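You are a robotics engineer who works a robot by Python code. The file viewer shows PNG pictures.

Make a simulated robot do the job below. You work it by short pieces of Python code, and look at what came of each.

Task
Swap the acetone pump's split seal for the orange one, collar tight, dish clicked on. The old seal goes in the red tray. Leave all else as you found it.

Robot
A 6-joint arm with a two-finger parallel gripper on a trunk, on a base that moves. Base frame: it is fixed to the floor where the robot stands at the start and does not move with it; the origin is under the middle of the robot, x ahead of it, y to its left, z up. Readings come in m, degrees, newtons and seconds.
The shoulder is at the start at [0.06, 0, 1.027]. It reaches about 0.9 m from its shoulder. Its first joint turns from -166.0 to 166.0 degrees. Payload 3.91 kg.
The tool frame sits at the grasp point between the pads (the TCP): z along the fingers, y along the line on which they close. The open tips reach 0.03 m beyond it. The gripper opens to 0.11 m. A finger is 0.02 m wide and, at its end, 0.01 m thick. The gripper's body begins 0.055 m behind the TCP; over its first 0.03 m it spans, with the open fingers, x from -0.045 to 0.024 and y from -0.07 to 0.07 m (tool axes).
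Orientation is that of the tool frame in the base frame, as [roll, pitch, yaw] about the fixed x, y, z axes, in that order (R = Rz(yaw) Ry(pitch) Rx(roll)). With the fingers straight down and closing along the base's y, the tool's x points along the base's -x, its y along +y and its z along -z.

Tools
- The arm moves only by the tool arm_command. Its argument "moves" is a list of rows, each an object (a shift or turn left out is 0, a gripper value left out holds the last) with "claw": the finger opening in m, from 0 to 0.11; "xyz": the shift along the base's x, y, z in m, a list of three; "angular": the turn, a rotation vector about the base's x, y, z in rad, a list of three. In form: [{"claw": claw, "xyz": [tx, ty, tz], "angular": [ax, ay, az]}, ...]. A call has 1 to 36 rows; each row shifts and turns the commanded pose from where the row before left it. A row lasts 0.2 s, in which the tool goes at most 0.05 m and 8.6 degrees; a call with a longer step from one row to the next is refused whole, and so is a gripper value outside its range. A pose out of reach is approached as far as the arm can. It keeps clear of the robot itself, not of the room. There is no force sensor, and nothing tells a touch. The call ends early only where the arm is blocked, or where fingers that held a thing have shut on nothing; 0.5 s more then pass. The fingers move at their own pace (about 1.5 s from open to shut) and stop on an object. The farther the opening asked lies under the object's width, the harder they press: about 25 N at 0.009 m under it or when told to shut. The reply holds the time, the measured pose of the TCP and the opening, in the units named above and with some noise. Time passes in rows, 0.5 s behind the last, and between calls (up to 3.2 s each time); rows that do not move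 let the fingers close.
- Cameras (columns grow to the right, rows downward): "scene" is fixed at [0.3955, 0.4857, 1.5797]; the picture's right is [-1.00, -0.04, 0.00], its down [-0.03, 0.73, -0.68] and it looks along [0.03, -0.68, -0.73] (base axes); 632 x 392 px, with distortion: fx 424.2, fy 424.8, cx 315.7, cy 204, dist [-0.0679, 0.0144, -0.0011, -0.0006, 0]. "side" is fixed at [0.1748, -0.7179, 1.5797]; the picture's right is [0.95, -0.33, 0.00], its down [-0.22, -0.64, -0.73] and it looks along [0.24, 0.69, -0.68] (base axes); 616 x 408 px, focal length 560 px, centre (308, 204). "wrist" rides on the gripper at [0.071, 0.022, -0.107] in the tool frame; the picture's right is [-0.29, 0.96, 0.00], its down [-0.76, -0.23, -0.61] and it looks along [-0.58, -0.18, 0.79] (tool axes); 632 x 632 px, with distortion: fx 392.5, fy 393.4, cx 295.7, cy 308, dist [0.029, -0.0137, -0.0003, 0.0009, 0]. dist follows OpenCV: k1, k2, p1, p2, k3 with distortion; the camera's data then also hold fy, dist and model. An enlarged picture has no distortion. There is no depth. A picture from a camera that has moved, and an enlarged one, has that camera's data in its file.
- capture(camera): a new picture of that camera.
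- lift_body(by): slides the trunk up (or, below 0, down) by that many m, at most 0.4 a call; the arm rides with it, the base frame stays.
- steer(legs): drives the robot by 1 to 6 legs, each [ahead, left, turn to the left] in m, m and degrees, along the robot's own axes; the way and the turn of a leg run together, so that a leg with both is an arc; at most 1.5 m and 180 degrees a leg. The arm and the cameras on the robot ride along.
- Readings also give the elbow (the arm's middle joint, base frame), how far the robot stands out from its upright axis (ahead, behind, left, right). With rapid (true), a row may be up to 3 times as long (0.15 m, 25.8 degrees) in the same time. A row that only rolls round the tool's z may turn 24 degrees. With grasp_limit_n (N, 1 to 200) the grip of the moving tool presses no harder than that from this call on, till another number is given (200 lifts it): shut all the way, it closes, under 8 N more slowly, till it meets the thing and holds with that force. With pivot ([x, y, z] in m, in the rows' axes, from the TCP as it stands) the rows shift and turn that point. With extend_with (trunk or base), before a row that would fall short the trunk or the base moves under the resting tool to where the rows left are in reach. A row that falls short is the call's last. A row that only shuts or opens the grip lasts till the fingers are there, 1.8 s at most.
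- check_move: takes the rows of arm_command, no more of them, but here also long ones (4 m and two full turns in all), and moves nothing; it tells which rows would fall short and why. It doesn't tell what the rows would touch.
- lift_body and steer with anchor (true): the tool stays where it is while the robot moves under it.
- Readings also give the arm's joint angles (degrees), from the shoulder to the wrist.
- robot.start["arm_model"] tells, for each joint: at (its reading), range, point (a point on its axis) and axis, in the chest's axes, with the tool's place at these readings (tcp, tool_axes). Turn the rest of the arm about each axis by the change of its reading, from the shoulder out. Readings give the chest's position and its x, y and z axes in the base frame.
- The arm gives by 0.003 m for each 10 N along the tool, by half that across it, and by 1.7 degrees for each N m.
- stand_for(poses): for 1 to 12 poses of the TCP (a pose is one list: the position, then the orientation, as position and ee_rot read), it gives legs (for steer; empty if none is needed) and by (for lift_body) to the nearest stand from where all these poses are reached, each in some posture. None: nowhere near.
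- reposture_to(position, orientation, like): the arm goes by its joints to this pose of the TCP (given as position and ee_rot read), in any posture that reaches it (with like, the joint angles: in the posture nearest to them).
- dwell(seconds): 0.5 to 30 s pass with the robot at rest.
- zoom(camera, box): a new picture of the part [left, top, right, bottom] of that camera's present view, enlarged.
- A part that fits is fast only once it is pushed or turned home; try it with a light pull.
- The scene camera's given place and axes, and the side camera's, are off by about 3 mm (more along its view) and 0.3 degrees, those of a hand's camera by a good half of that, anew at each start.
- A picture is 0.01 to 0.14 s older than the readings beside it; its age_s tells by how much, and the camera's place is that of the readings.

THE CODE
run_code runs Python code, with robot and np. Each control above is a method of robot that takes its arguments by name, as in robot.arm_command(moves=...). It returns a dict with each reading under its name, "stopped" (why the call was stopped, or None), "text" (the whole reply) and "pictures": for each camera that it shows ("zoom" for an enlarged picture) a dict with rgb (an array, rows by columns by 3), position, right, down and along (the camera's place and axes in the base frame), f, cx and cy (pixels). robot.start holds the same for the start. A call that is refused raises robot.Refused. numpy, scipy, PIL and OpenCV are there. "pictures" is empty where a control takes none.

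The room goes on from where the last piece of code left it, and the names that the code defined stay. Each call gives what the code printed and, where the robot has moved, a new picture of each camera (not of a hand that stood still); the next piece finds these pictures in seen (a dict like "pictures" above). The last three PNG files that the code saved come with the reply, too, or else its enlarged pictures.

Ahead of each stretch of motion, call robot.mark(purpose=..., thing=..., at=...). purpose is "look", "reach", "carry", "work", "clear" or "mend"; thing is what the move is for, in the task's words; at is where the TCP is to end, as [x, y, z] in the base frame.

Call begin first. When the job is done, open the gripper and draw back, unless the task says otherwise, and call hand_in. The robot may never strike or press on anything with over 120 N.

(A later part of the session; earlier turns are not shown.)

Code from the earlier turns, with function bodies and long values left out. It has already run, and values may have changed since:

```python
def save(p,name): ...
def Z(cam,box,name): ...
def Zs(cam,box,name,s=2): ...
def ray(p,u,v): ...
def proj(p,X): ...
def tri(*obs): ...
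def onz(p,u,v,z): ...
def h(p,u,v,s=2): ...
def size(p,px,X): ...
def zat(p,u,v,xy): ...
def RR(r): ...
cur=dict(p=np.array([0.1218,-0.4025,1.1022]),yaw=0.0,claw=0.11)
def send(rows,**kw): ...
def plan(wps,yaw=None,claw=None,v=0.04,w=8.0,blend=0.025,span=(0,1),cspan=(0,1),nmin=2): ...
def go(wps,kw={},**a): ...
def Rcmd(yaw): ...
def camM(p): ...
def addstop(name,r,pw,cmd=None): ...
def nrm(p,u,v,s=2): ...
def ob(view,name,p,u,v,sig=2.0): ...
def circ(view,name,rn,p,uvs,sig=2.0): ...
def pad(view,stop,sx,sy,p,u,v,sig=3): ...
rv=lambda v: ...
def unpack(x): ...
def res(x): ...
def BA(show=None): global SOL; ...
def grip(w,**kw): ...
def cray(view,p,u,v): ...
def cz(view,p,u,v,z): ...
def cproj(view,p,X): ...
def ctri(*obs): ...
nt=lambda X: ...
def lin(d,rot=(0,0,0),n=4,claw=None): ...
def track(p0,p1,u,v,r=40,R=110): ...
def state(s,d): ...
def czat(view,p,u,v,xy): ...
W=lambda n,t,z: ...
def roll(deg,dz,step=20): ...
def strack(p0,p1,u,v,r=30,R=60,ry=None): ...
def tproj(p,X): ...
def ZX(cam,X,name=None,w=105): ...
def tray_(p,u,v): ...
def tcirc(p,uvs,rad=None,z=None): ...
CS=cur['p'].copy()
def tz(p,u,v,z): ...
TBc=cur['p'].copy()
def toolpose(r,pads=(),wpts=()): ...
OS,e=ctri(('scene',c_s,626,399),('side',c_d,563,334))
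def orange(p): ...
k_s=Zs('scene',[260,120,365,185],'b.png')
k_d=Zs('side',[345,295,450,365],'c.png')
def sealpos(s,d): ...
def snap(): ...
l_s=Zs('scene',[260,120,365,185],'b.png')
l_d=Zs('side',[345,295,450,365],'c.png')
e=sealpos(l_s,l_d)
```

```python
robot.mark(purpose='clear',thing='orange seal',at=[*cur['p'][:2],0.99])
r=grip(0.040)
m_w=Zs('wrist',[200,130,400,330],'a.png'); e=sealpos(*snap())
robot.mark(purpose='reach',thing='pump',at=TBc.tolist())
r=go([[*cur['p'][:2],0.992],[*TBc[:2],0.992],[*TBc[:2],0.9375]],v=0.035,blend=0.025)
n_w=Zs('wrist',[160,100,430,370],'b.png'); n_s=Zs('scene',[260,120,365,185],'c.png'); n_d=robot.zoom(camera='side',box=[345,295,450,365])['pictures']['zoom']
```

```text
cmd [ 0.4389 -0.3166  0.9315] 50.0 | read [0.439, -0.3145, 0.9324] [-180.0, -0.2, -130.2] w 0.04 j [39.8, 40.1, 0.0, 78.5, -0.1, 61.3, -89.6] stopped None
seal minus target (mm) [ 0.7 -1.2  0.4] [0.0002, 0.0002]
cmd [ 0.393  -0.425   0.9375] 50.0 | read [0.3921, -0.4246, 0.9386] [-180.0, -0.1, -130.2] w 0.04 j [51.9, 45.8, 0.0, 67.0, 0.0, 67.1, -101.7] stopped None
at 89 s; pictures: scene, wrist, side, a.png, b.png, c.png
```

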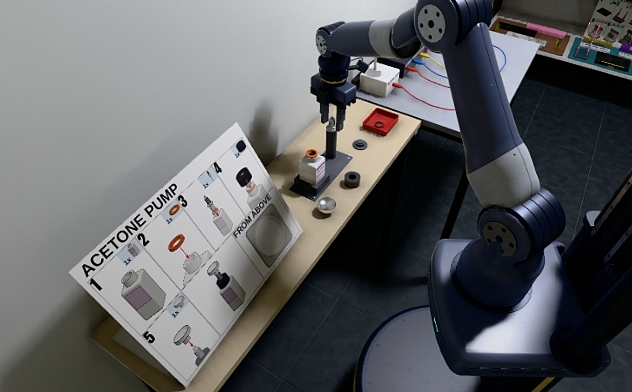

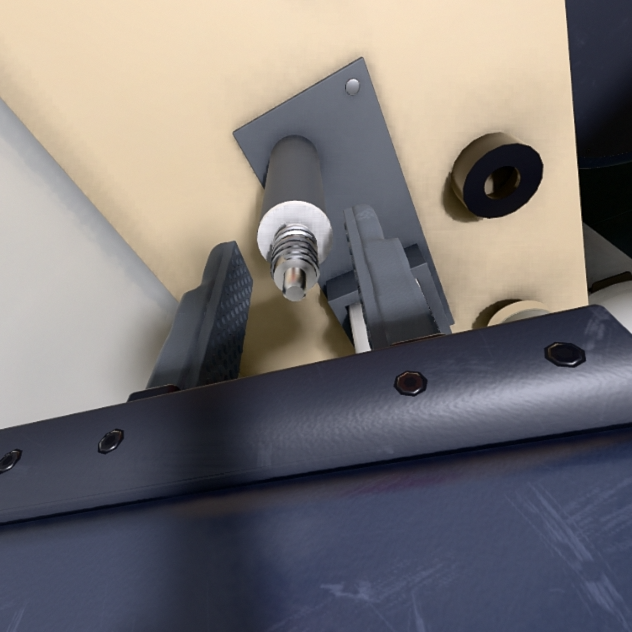

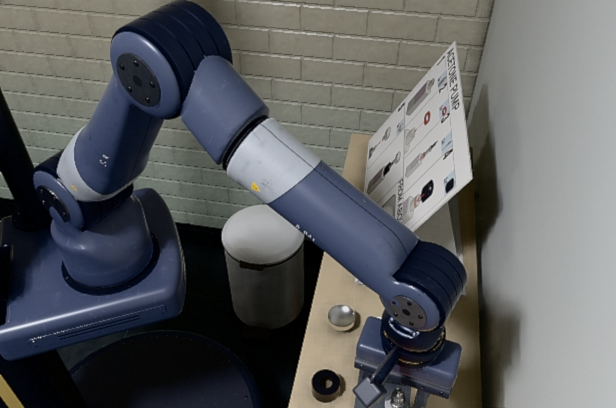

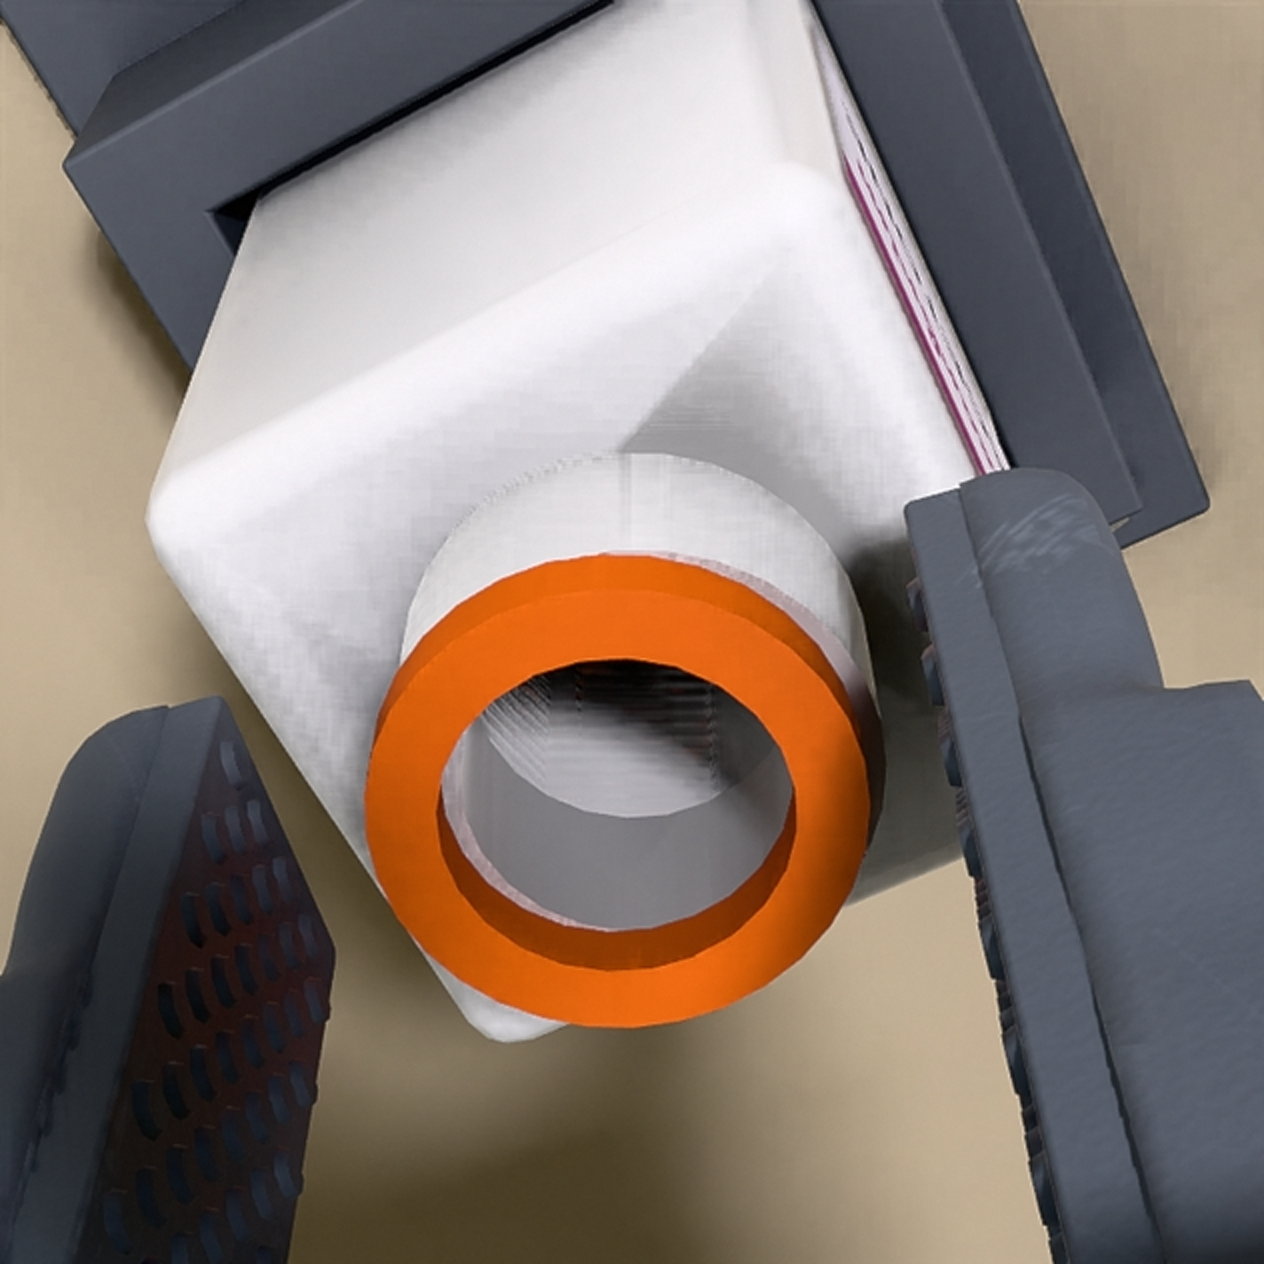

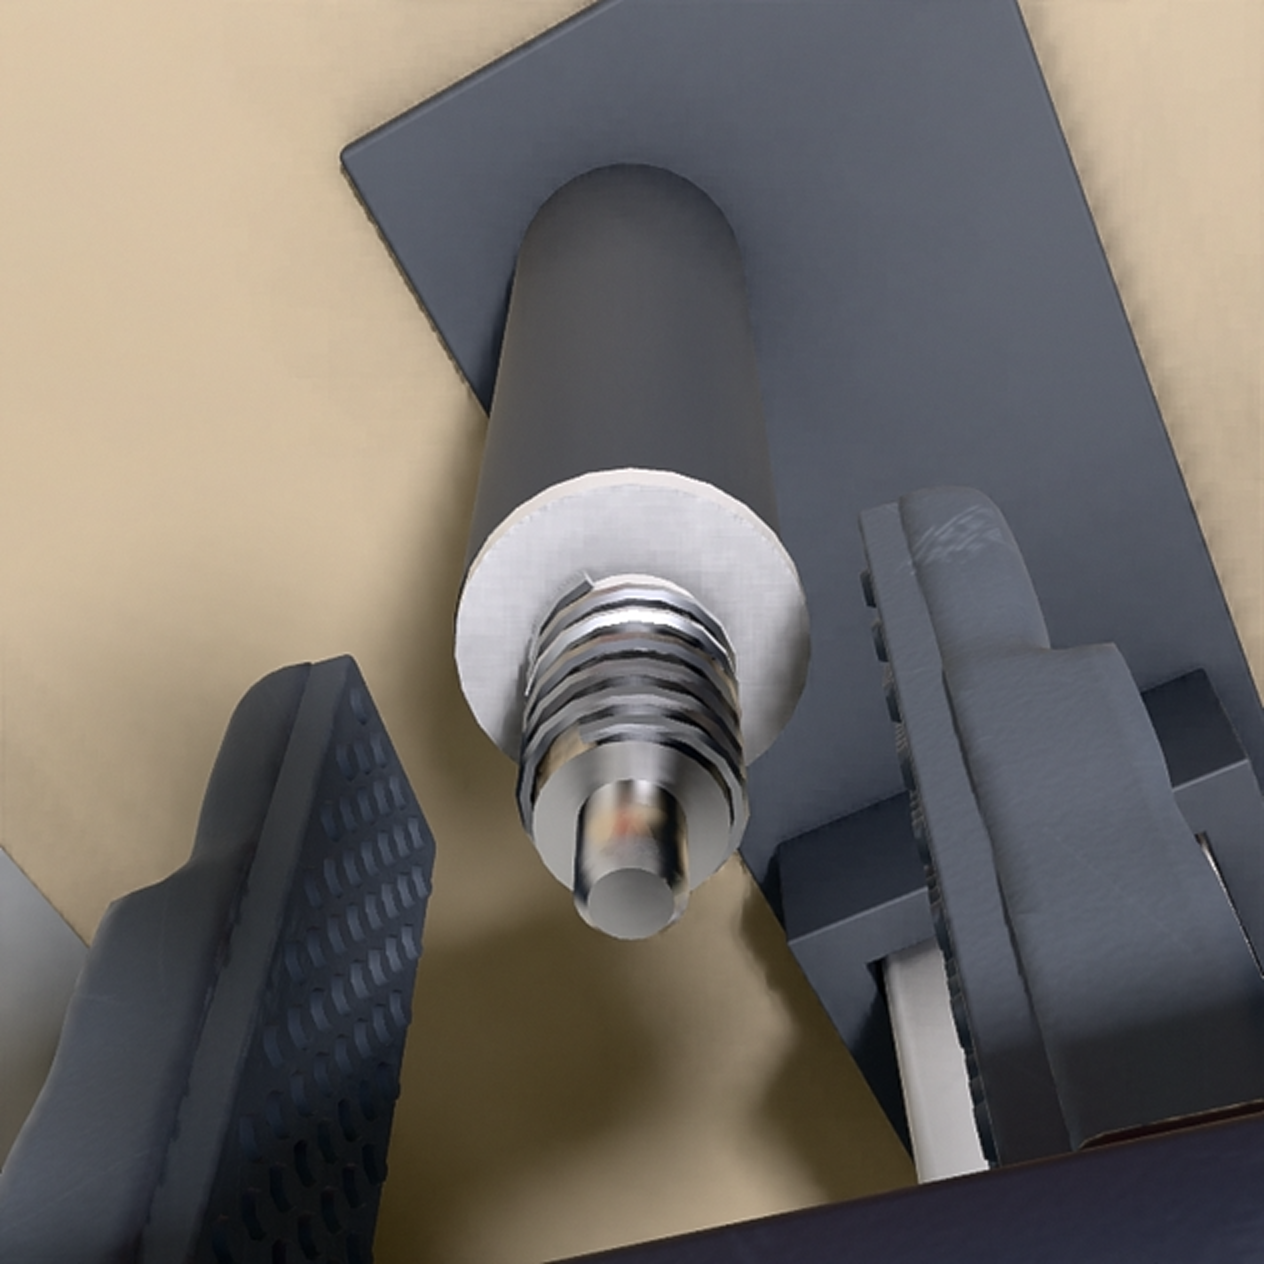

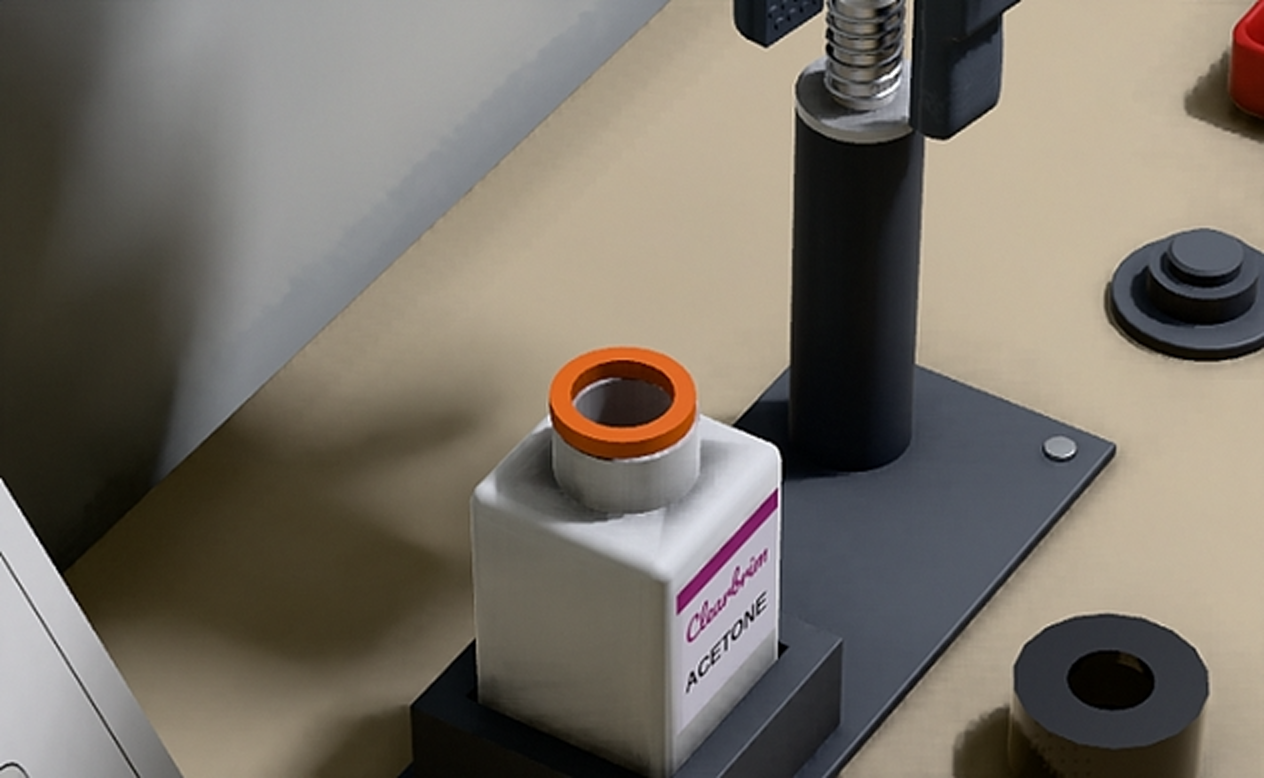

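```python
r=grip(0.0,grasp_limit_n=200)
PB=np.array([0.4398,-0.3140])
robot.mark(purpose='carry',thing='pump',at=[*PB,0.9455])
rows=lin([0,0,0.03],n=3); p0=cur['p'].copy(); cur['p']=p0+[0,0,0.03]
rows+=plan([[*p0[:2],1.068],[*PB,1.068],[*PB,1.042]],blend=0.025,v=0.04); cur['p']=p0
r=send(rows)
o_w=Zs('wrist',[160,100,430,370],'a.png'); o_s=Zs('scene',[260,105,365,170],'b.png'); o_d=Zs('side',[345,265,450,335],'c.png')
```

```text
cmd [ 0.393  -0.425   0.9375] 50.0 | read [0.3931, -0.4242, 0.9382] [179.9, 0.0, -130.3] w 0.0167 j [51.8, 46.0, 0.0, 66.8, 0.0, 67.2, -101.7] stopped None
cmd [ 0.4398 -0.314   1.042 ] 50.0 | read [0.4395, -0.3126, 1.0423] [179.9, 0.0, -130.3] w 0.0167 j [39.5, 32.4, 0.0, 70.3, 0.0, 77.4, -89.3] stopped None
at 93 s; pictures: scene, wrist, side, a.png, b.png, c.png
```

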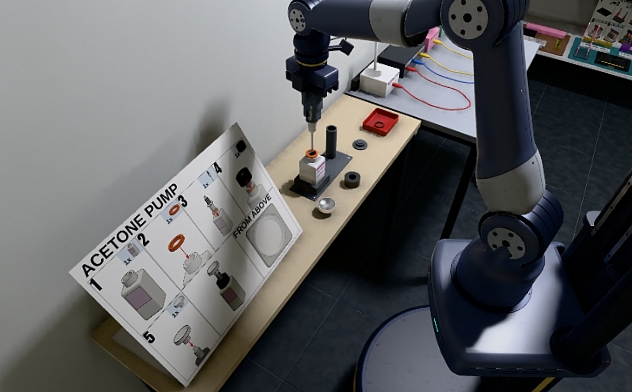

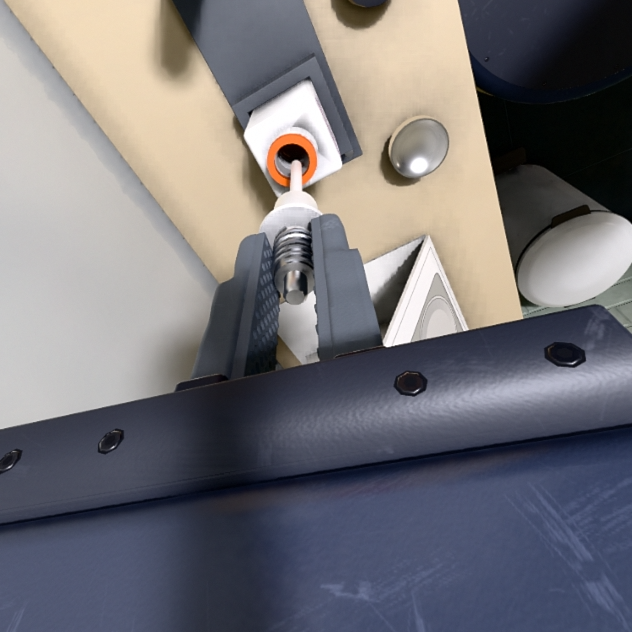

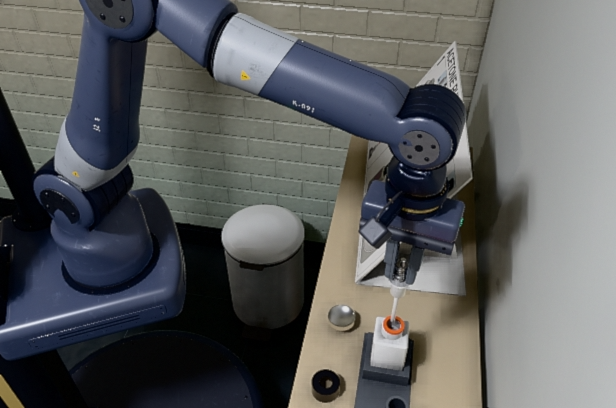

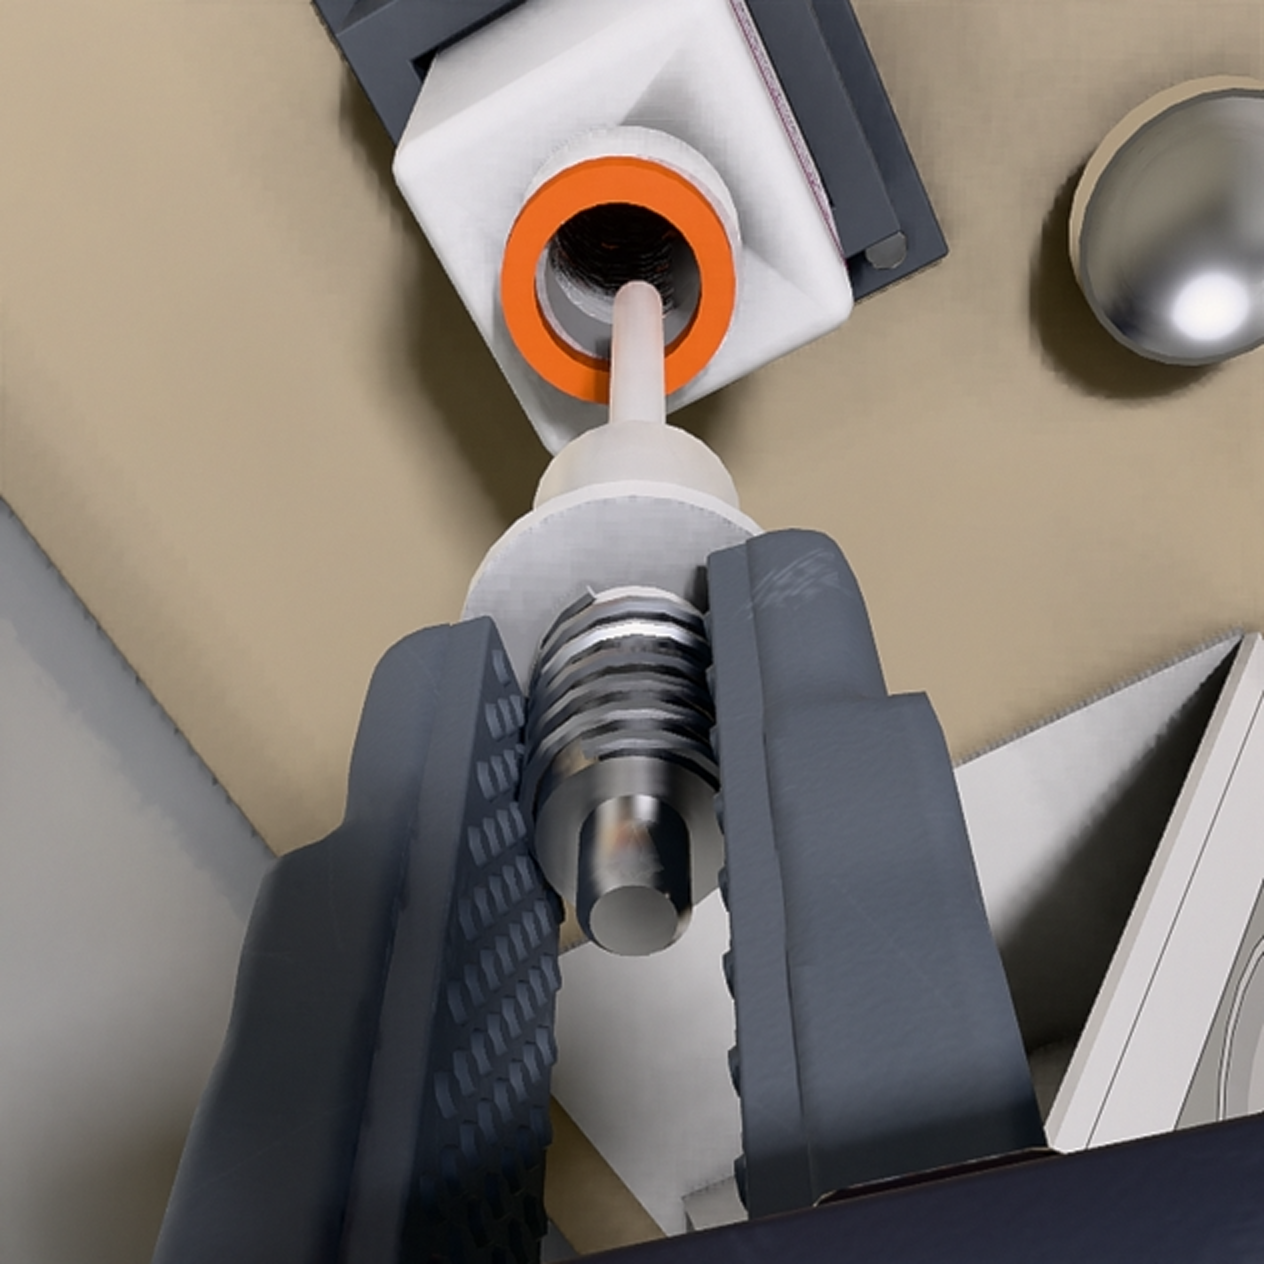

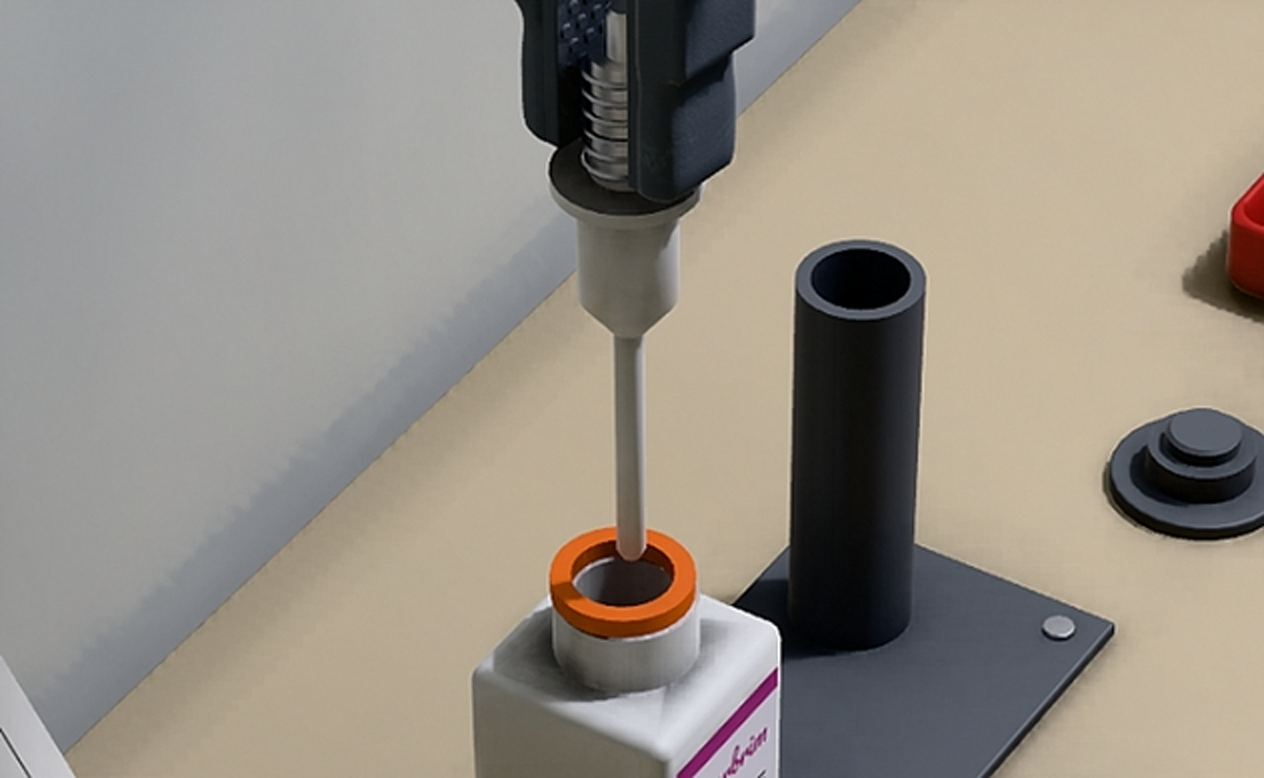

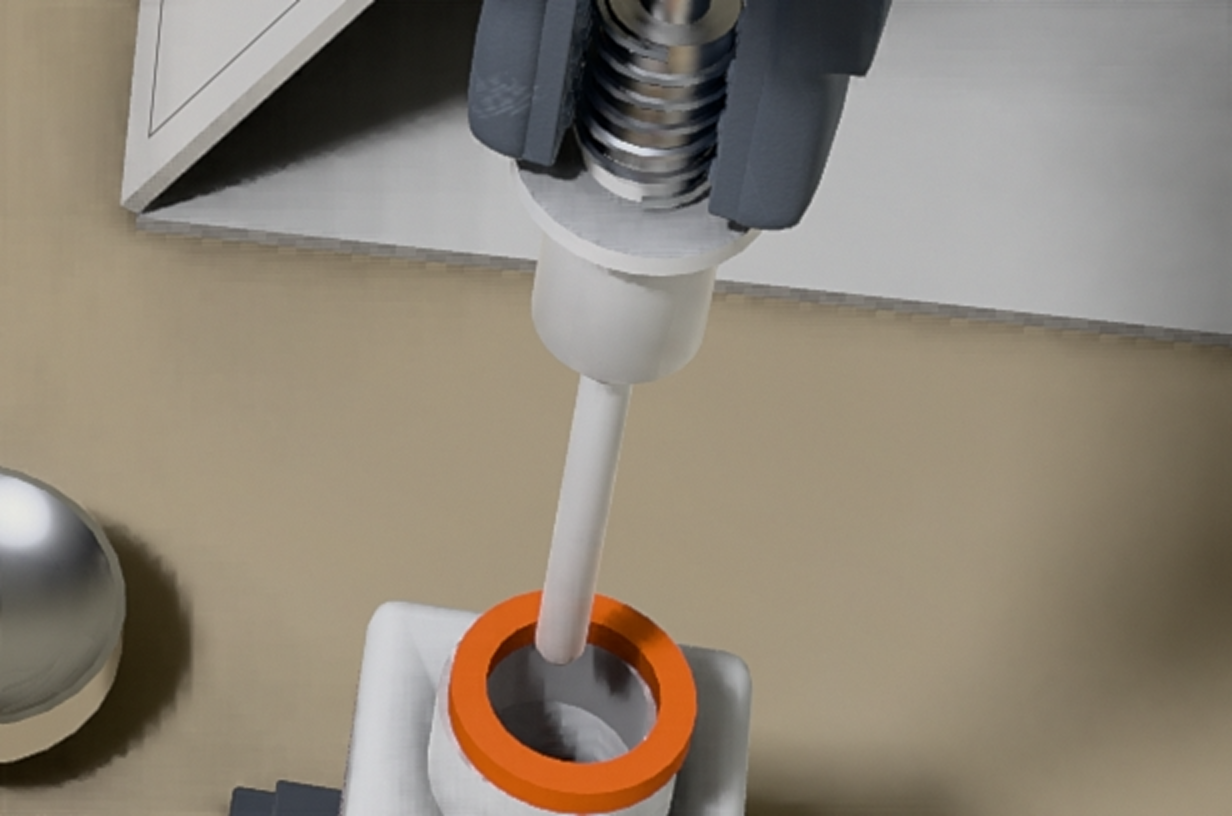

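```python
print('tip',ctri(('scene',o_s,631,550),('side',o_d,561,640)),'flange',ctri(('scene',o_s,627,174),('side',o_d,641,147)),'seal',ctri(('scene',o_s,623,574),('side',o_d,573,691.5)))
r=go([[0.4405,-0.3140,0.972]],v=0.025)
p_w=Zs('wrist',[160,100,430,370],'a.png'); p_s=Zs('scene',[260,120,365,185],'b.png'); p_d=Zs('side',[345,285,450,355],'c.png')
```

```text
tip (array([ 0.4389, -0.3117,  0.9146]), [0.0002, 0.0002]) flange (array([ 0.4389, -0.3109,  1.0078]), [0.0, 0.0]) seal (array([ 0.4406, -0.314 ,  0.9061]), [0.0, 0.0])
cmd [ 0.4405 -0.314   0.972 ] 50.0 | read [0.4411, -0.313, 0.9725] [179.9, -0.1, -129.9] w 0.0167 j [39.3, 36.8, 0.0, 76.0, 0.0, 67.2, -89.2] stopped None
at 94 s; pictures: scene, wrist, side, a.png, b.png, c.png
```

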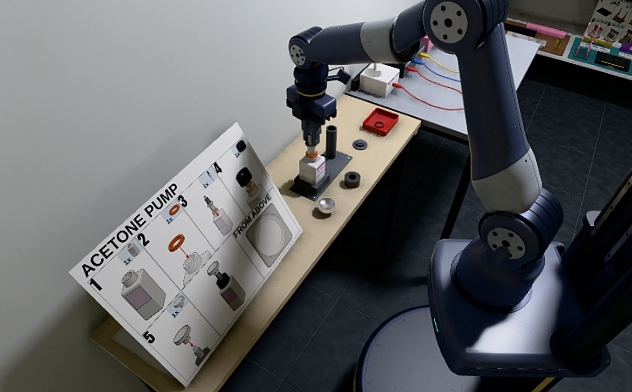

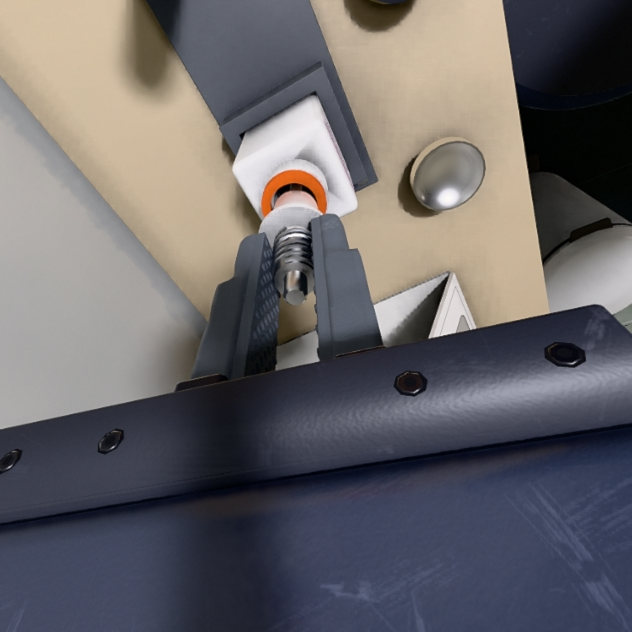

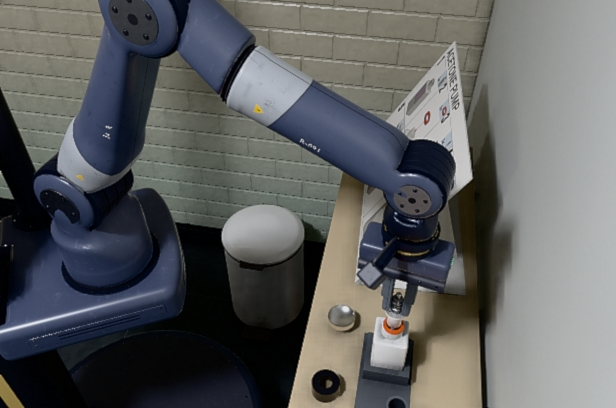

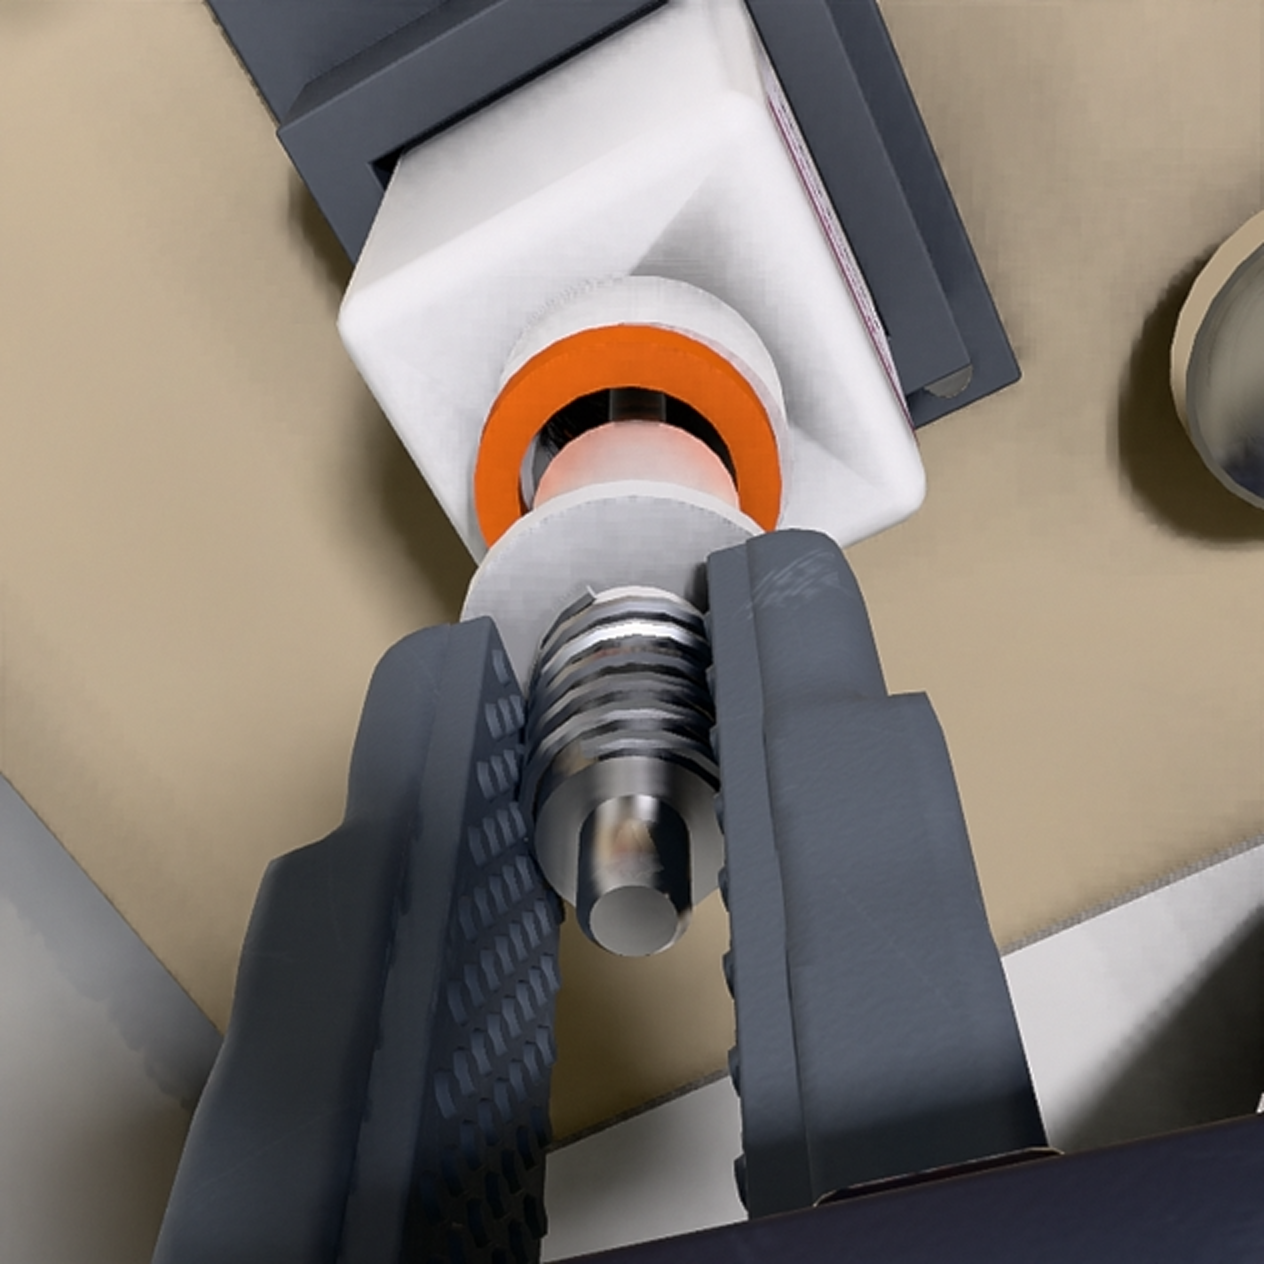

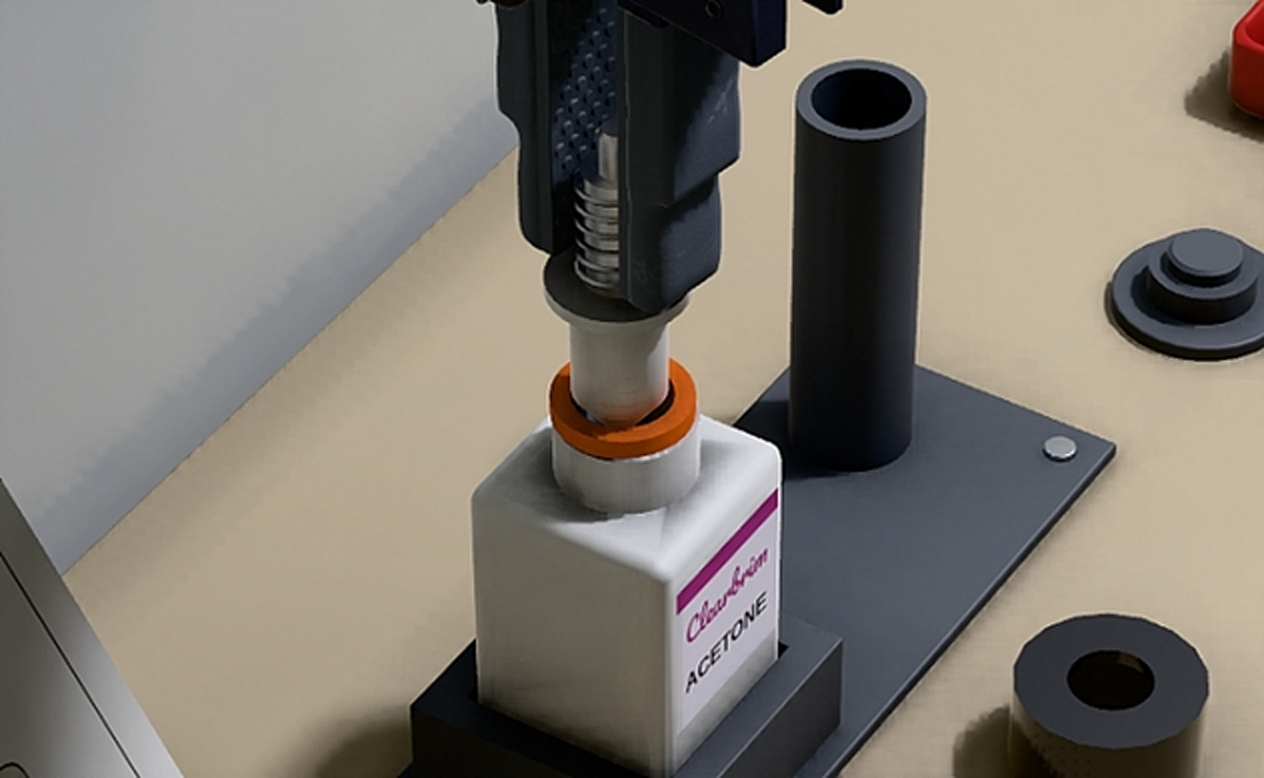

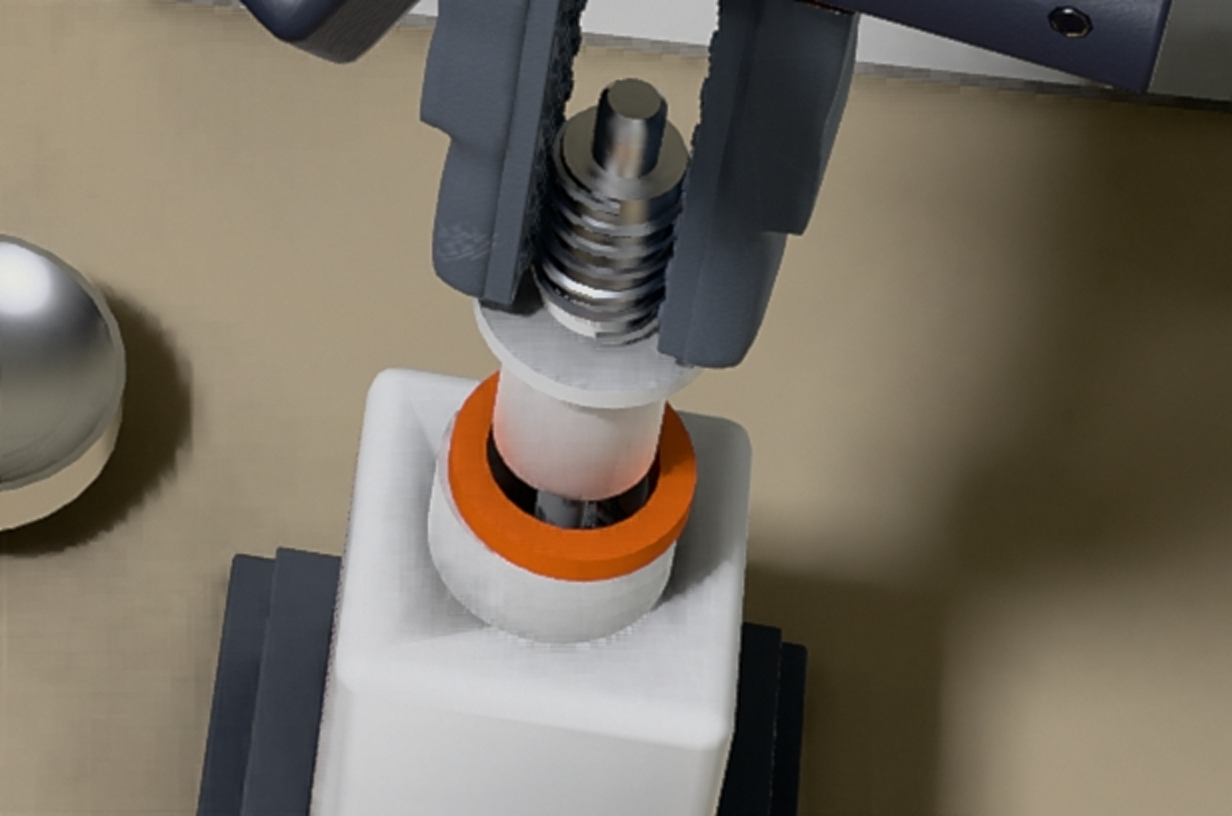

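```python
def pumppos(s,d):
    a=strack(p_s,s,575,290,35,130); b=strack(p_d,d,625,140,60,190)
    X,e=ctri(('scene',s,*(a+[617.5,277])),('side',d,*(b+[598,290]))); print('flange',X,'minus neck',((X-OS)*1e3).round(1),e); return X
X=pumppos(p_s,p_d); print('cyl edge',ctri(('scene',p_s,619.5,381),('side',p_d,577,432)))
tg=np.array([0.4402,-0.3131]); dxy=np.clip(tg-X[:2],-0.002,0.002)
r=send(lin([*dxy,-0.003],n=2)+lin([0,0,-0.009],n=4))
q_w=Zs('wrist',[160,100,430,370],'a.png'); q_s=Zs('scene',[260,120,365,185],'b.png'); q_d=Zs('side',[345,285,450,355],'c.png')
X=pumppos(q_s,q_d)
```

```text
flange [ 0.4412 -0.3122  0.9381] minus neck [ 1.3  0.3 31.9] [0.0002, 0.0002]
cyl edge (array([ 0.4411, -0.3131,  0.9104]), [0.0001, 0.0001])
cmd [ 0.4395 -0.3149  0.96  ] 50.0 | read [0.4398, -0.3128, 0.9613] [179.9, 0.0, -130.1] w 0.0167 j [39.6, 37.6, 0.0, 76.9, 0.0, 65.6, -89.5] stopped None
flange [ 0.4397 -0.3137  0.9251] minus neck [-0.2 -1.2 18.9] [0.0002, 0.0002]
at 96 s; pictures: scene, wrist, side, a.png, b.png, c.png
```

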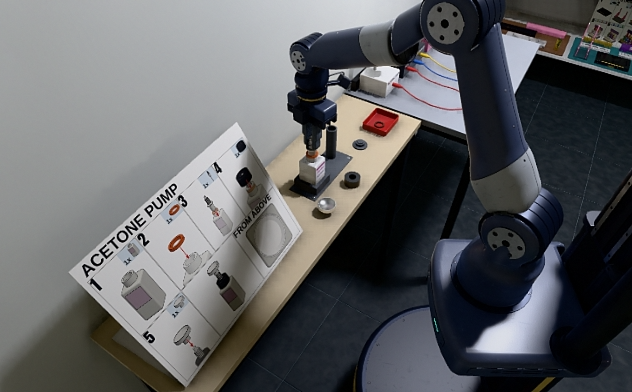

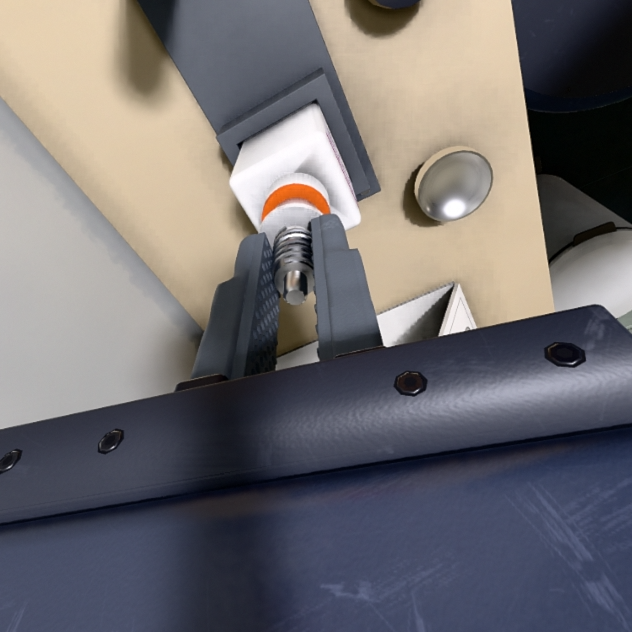

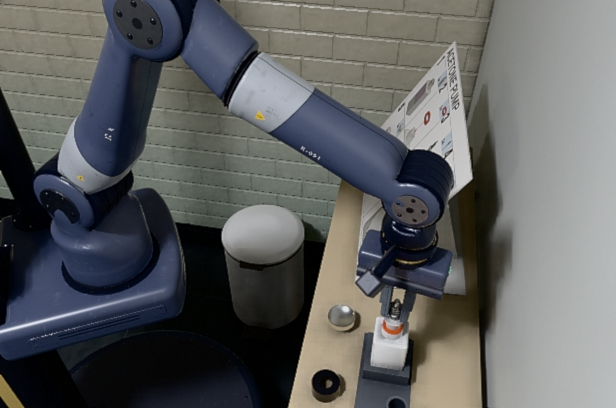

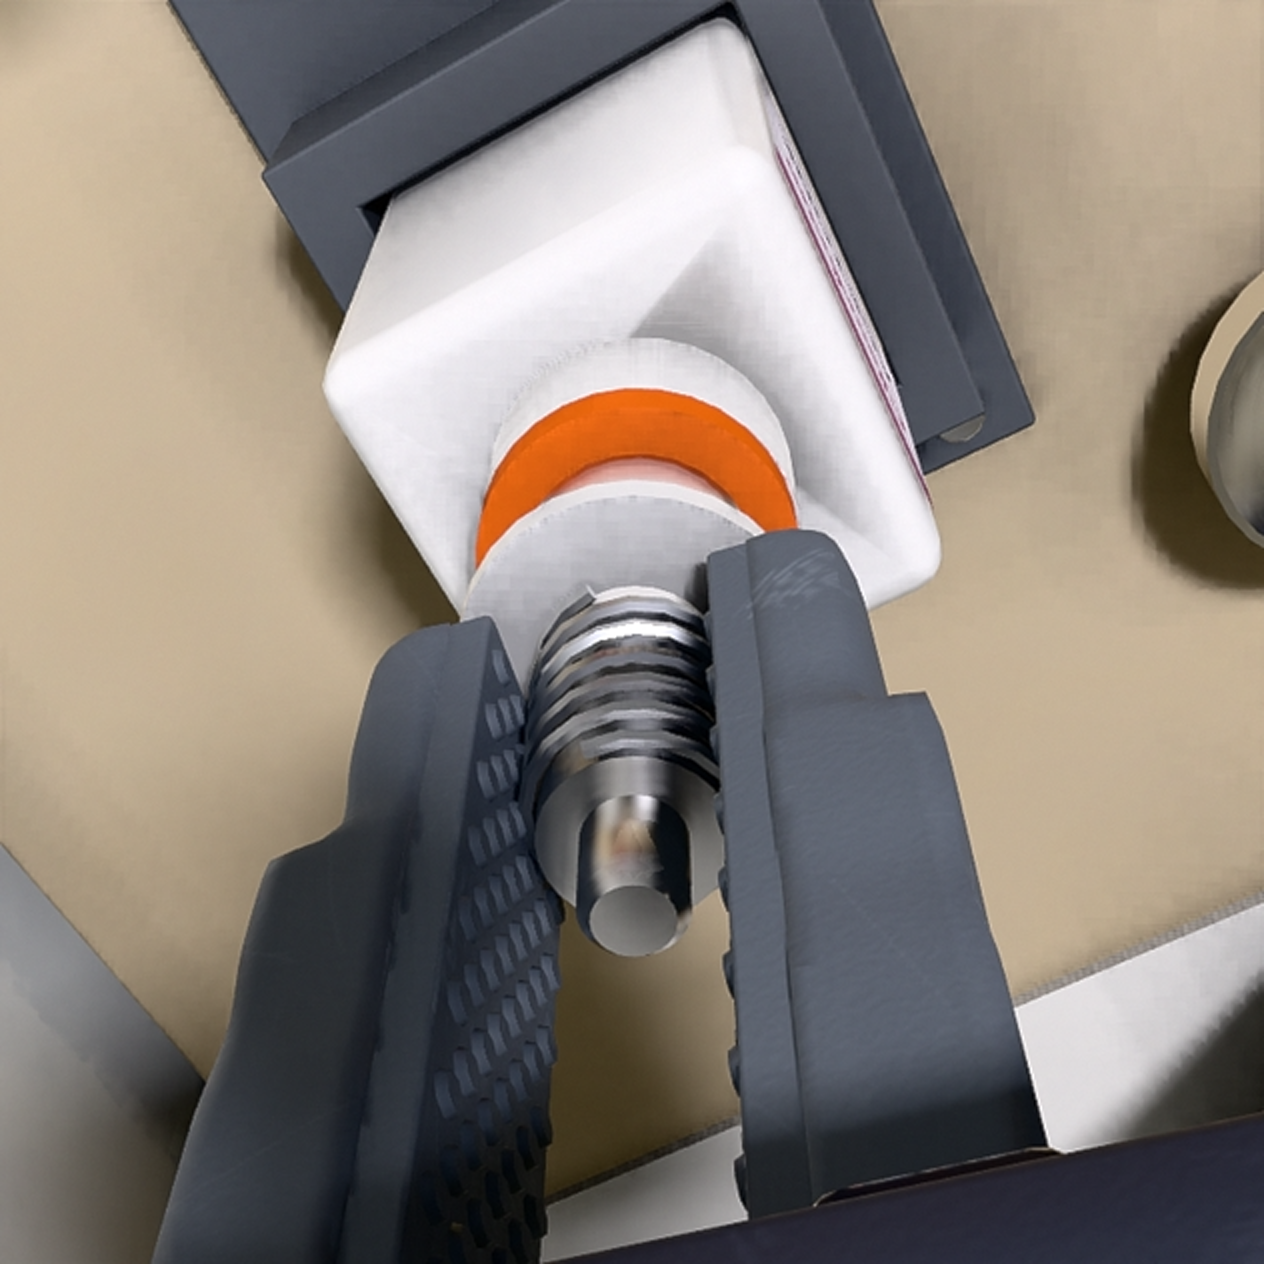

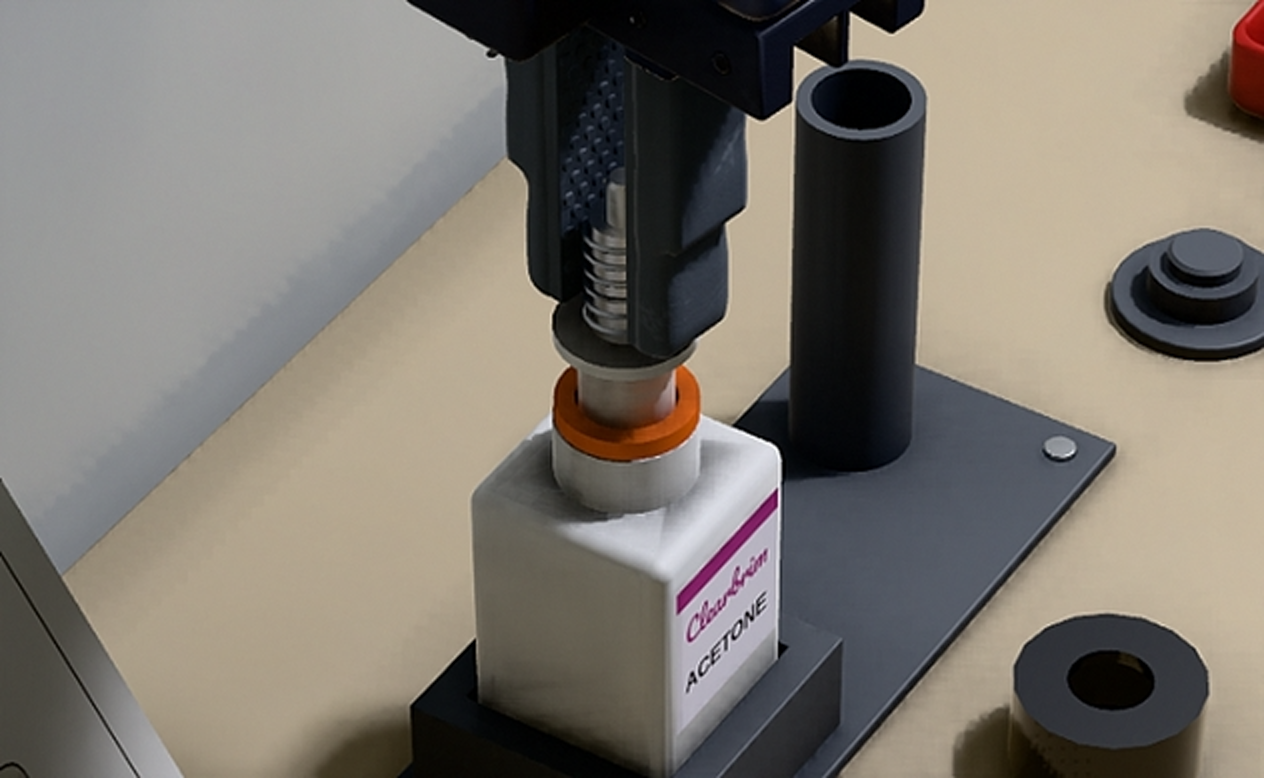

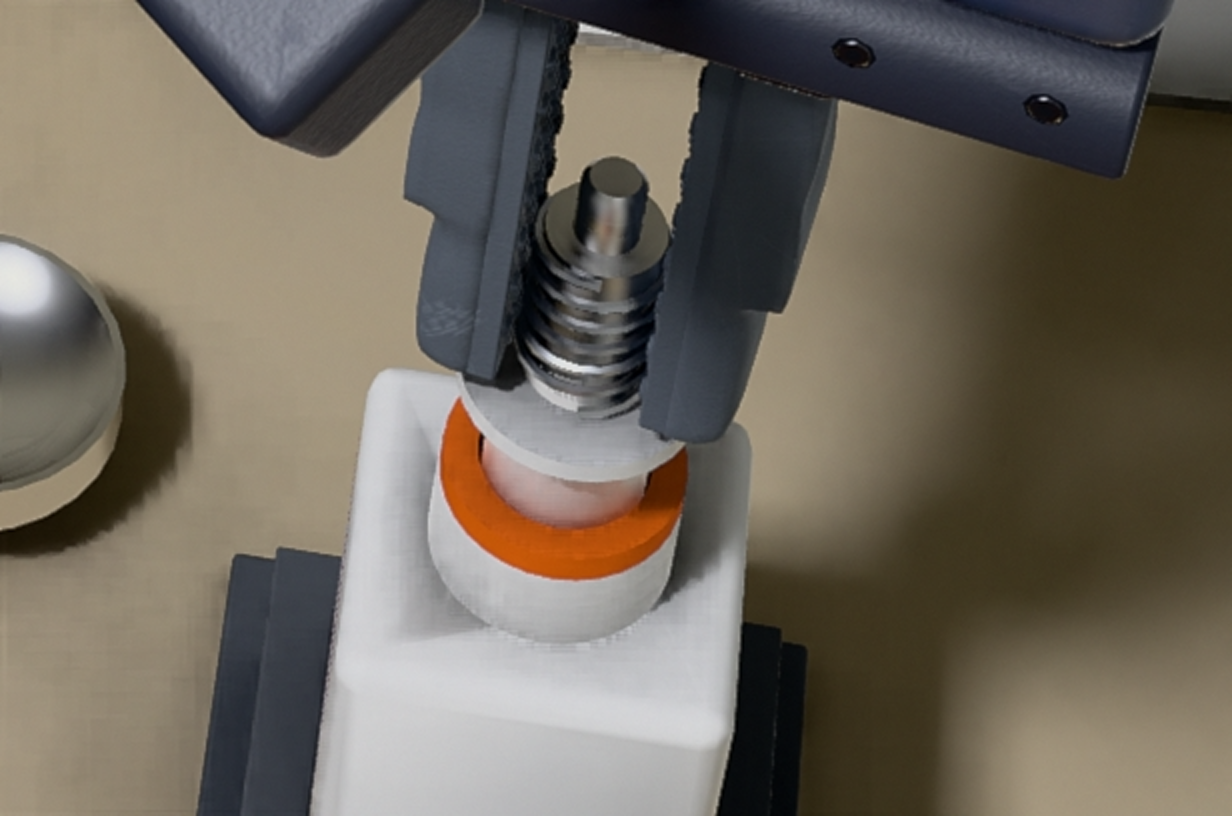

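```python
r=send(lin([0.0001,0.0006,-0.0168],n=4))
r_s=Zs('scene',[260,120,365,185],'a.png'); r_d=robot.zoom(camera='side',box=[345,285,450,355])['pictures']['zoom']
X=pumppos(r_s,r_d)
cd=ZX('side',[*CS[:2],0.823],'b.png')
print(cz('scene',q_s,1111,679,0.8232),CS)
if X[2]<0.9105:
    robot.mark(purpose='clear',thing='pump',at=[*cur['p'][:2],0.99])
    r=grip(0.04)
    CP=cz('scene',q_s,1111,679,0.8232)[:2]*0.5+CS[:2]*0.5
    robot.mark(purpose='reach',thing='collar',at=[*CP,0.834])
    r=go([[*cur['p'][:2],1.0],[*CP,1.0],[*CP,0.862]],claw=0.06,blend=0.035)
    s_w=Zs('wrist',[160,100,430,370],'c.png')
```

```text
cmd [ 0.4396 -0.3143  0.9432] 50.0 | read [0.439, -0.3128, 0.9453] [180.0, 0.0, -130.1] w 0.0167 j [39.6, 38.8, 0.0, 78.0, 0.0, 63.1, -89.4] stopped None
flange [ 0.4391 -0.3302  0.937 ] minus neck [ -0.8 -17.7  30.8] [0.0109, 0.0109]
[ 0.3353414  -0.32129675  0.8232    ] [ 0.3358631  -0.32325831  0.8345    ]
at 97 s; pictures: scene, wrist, side, a.png, b.png
```

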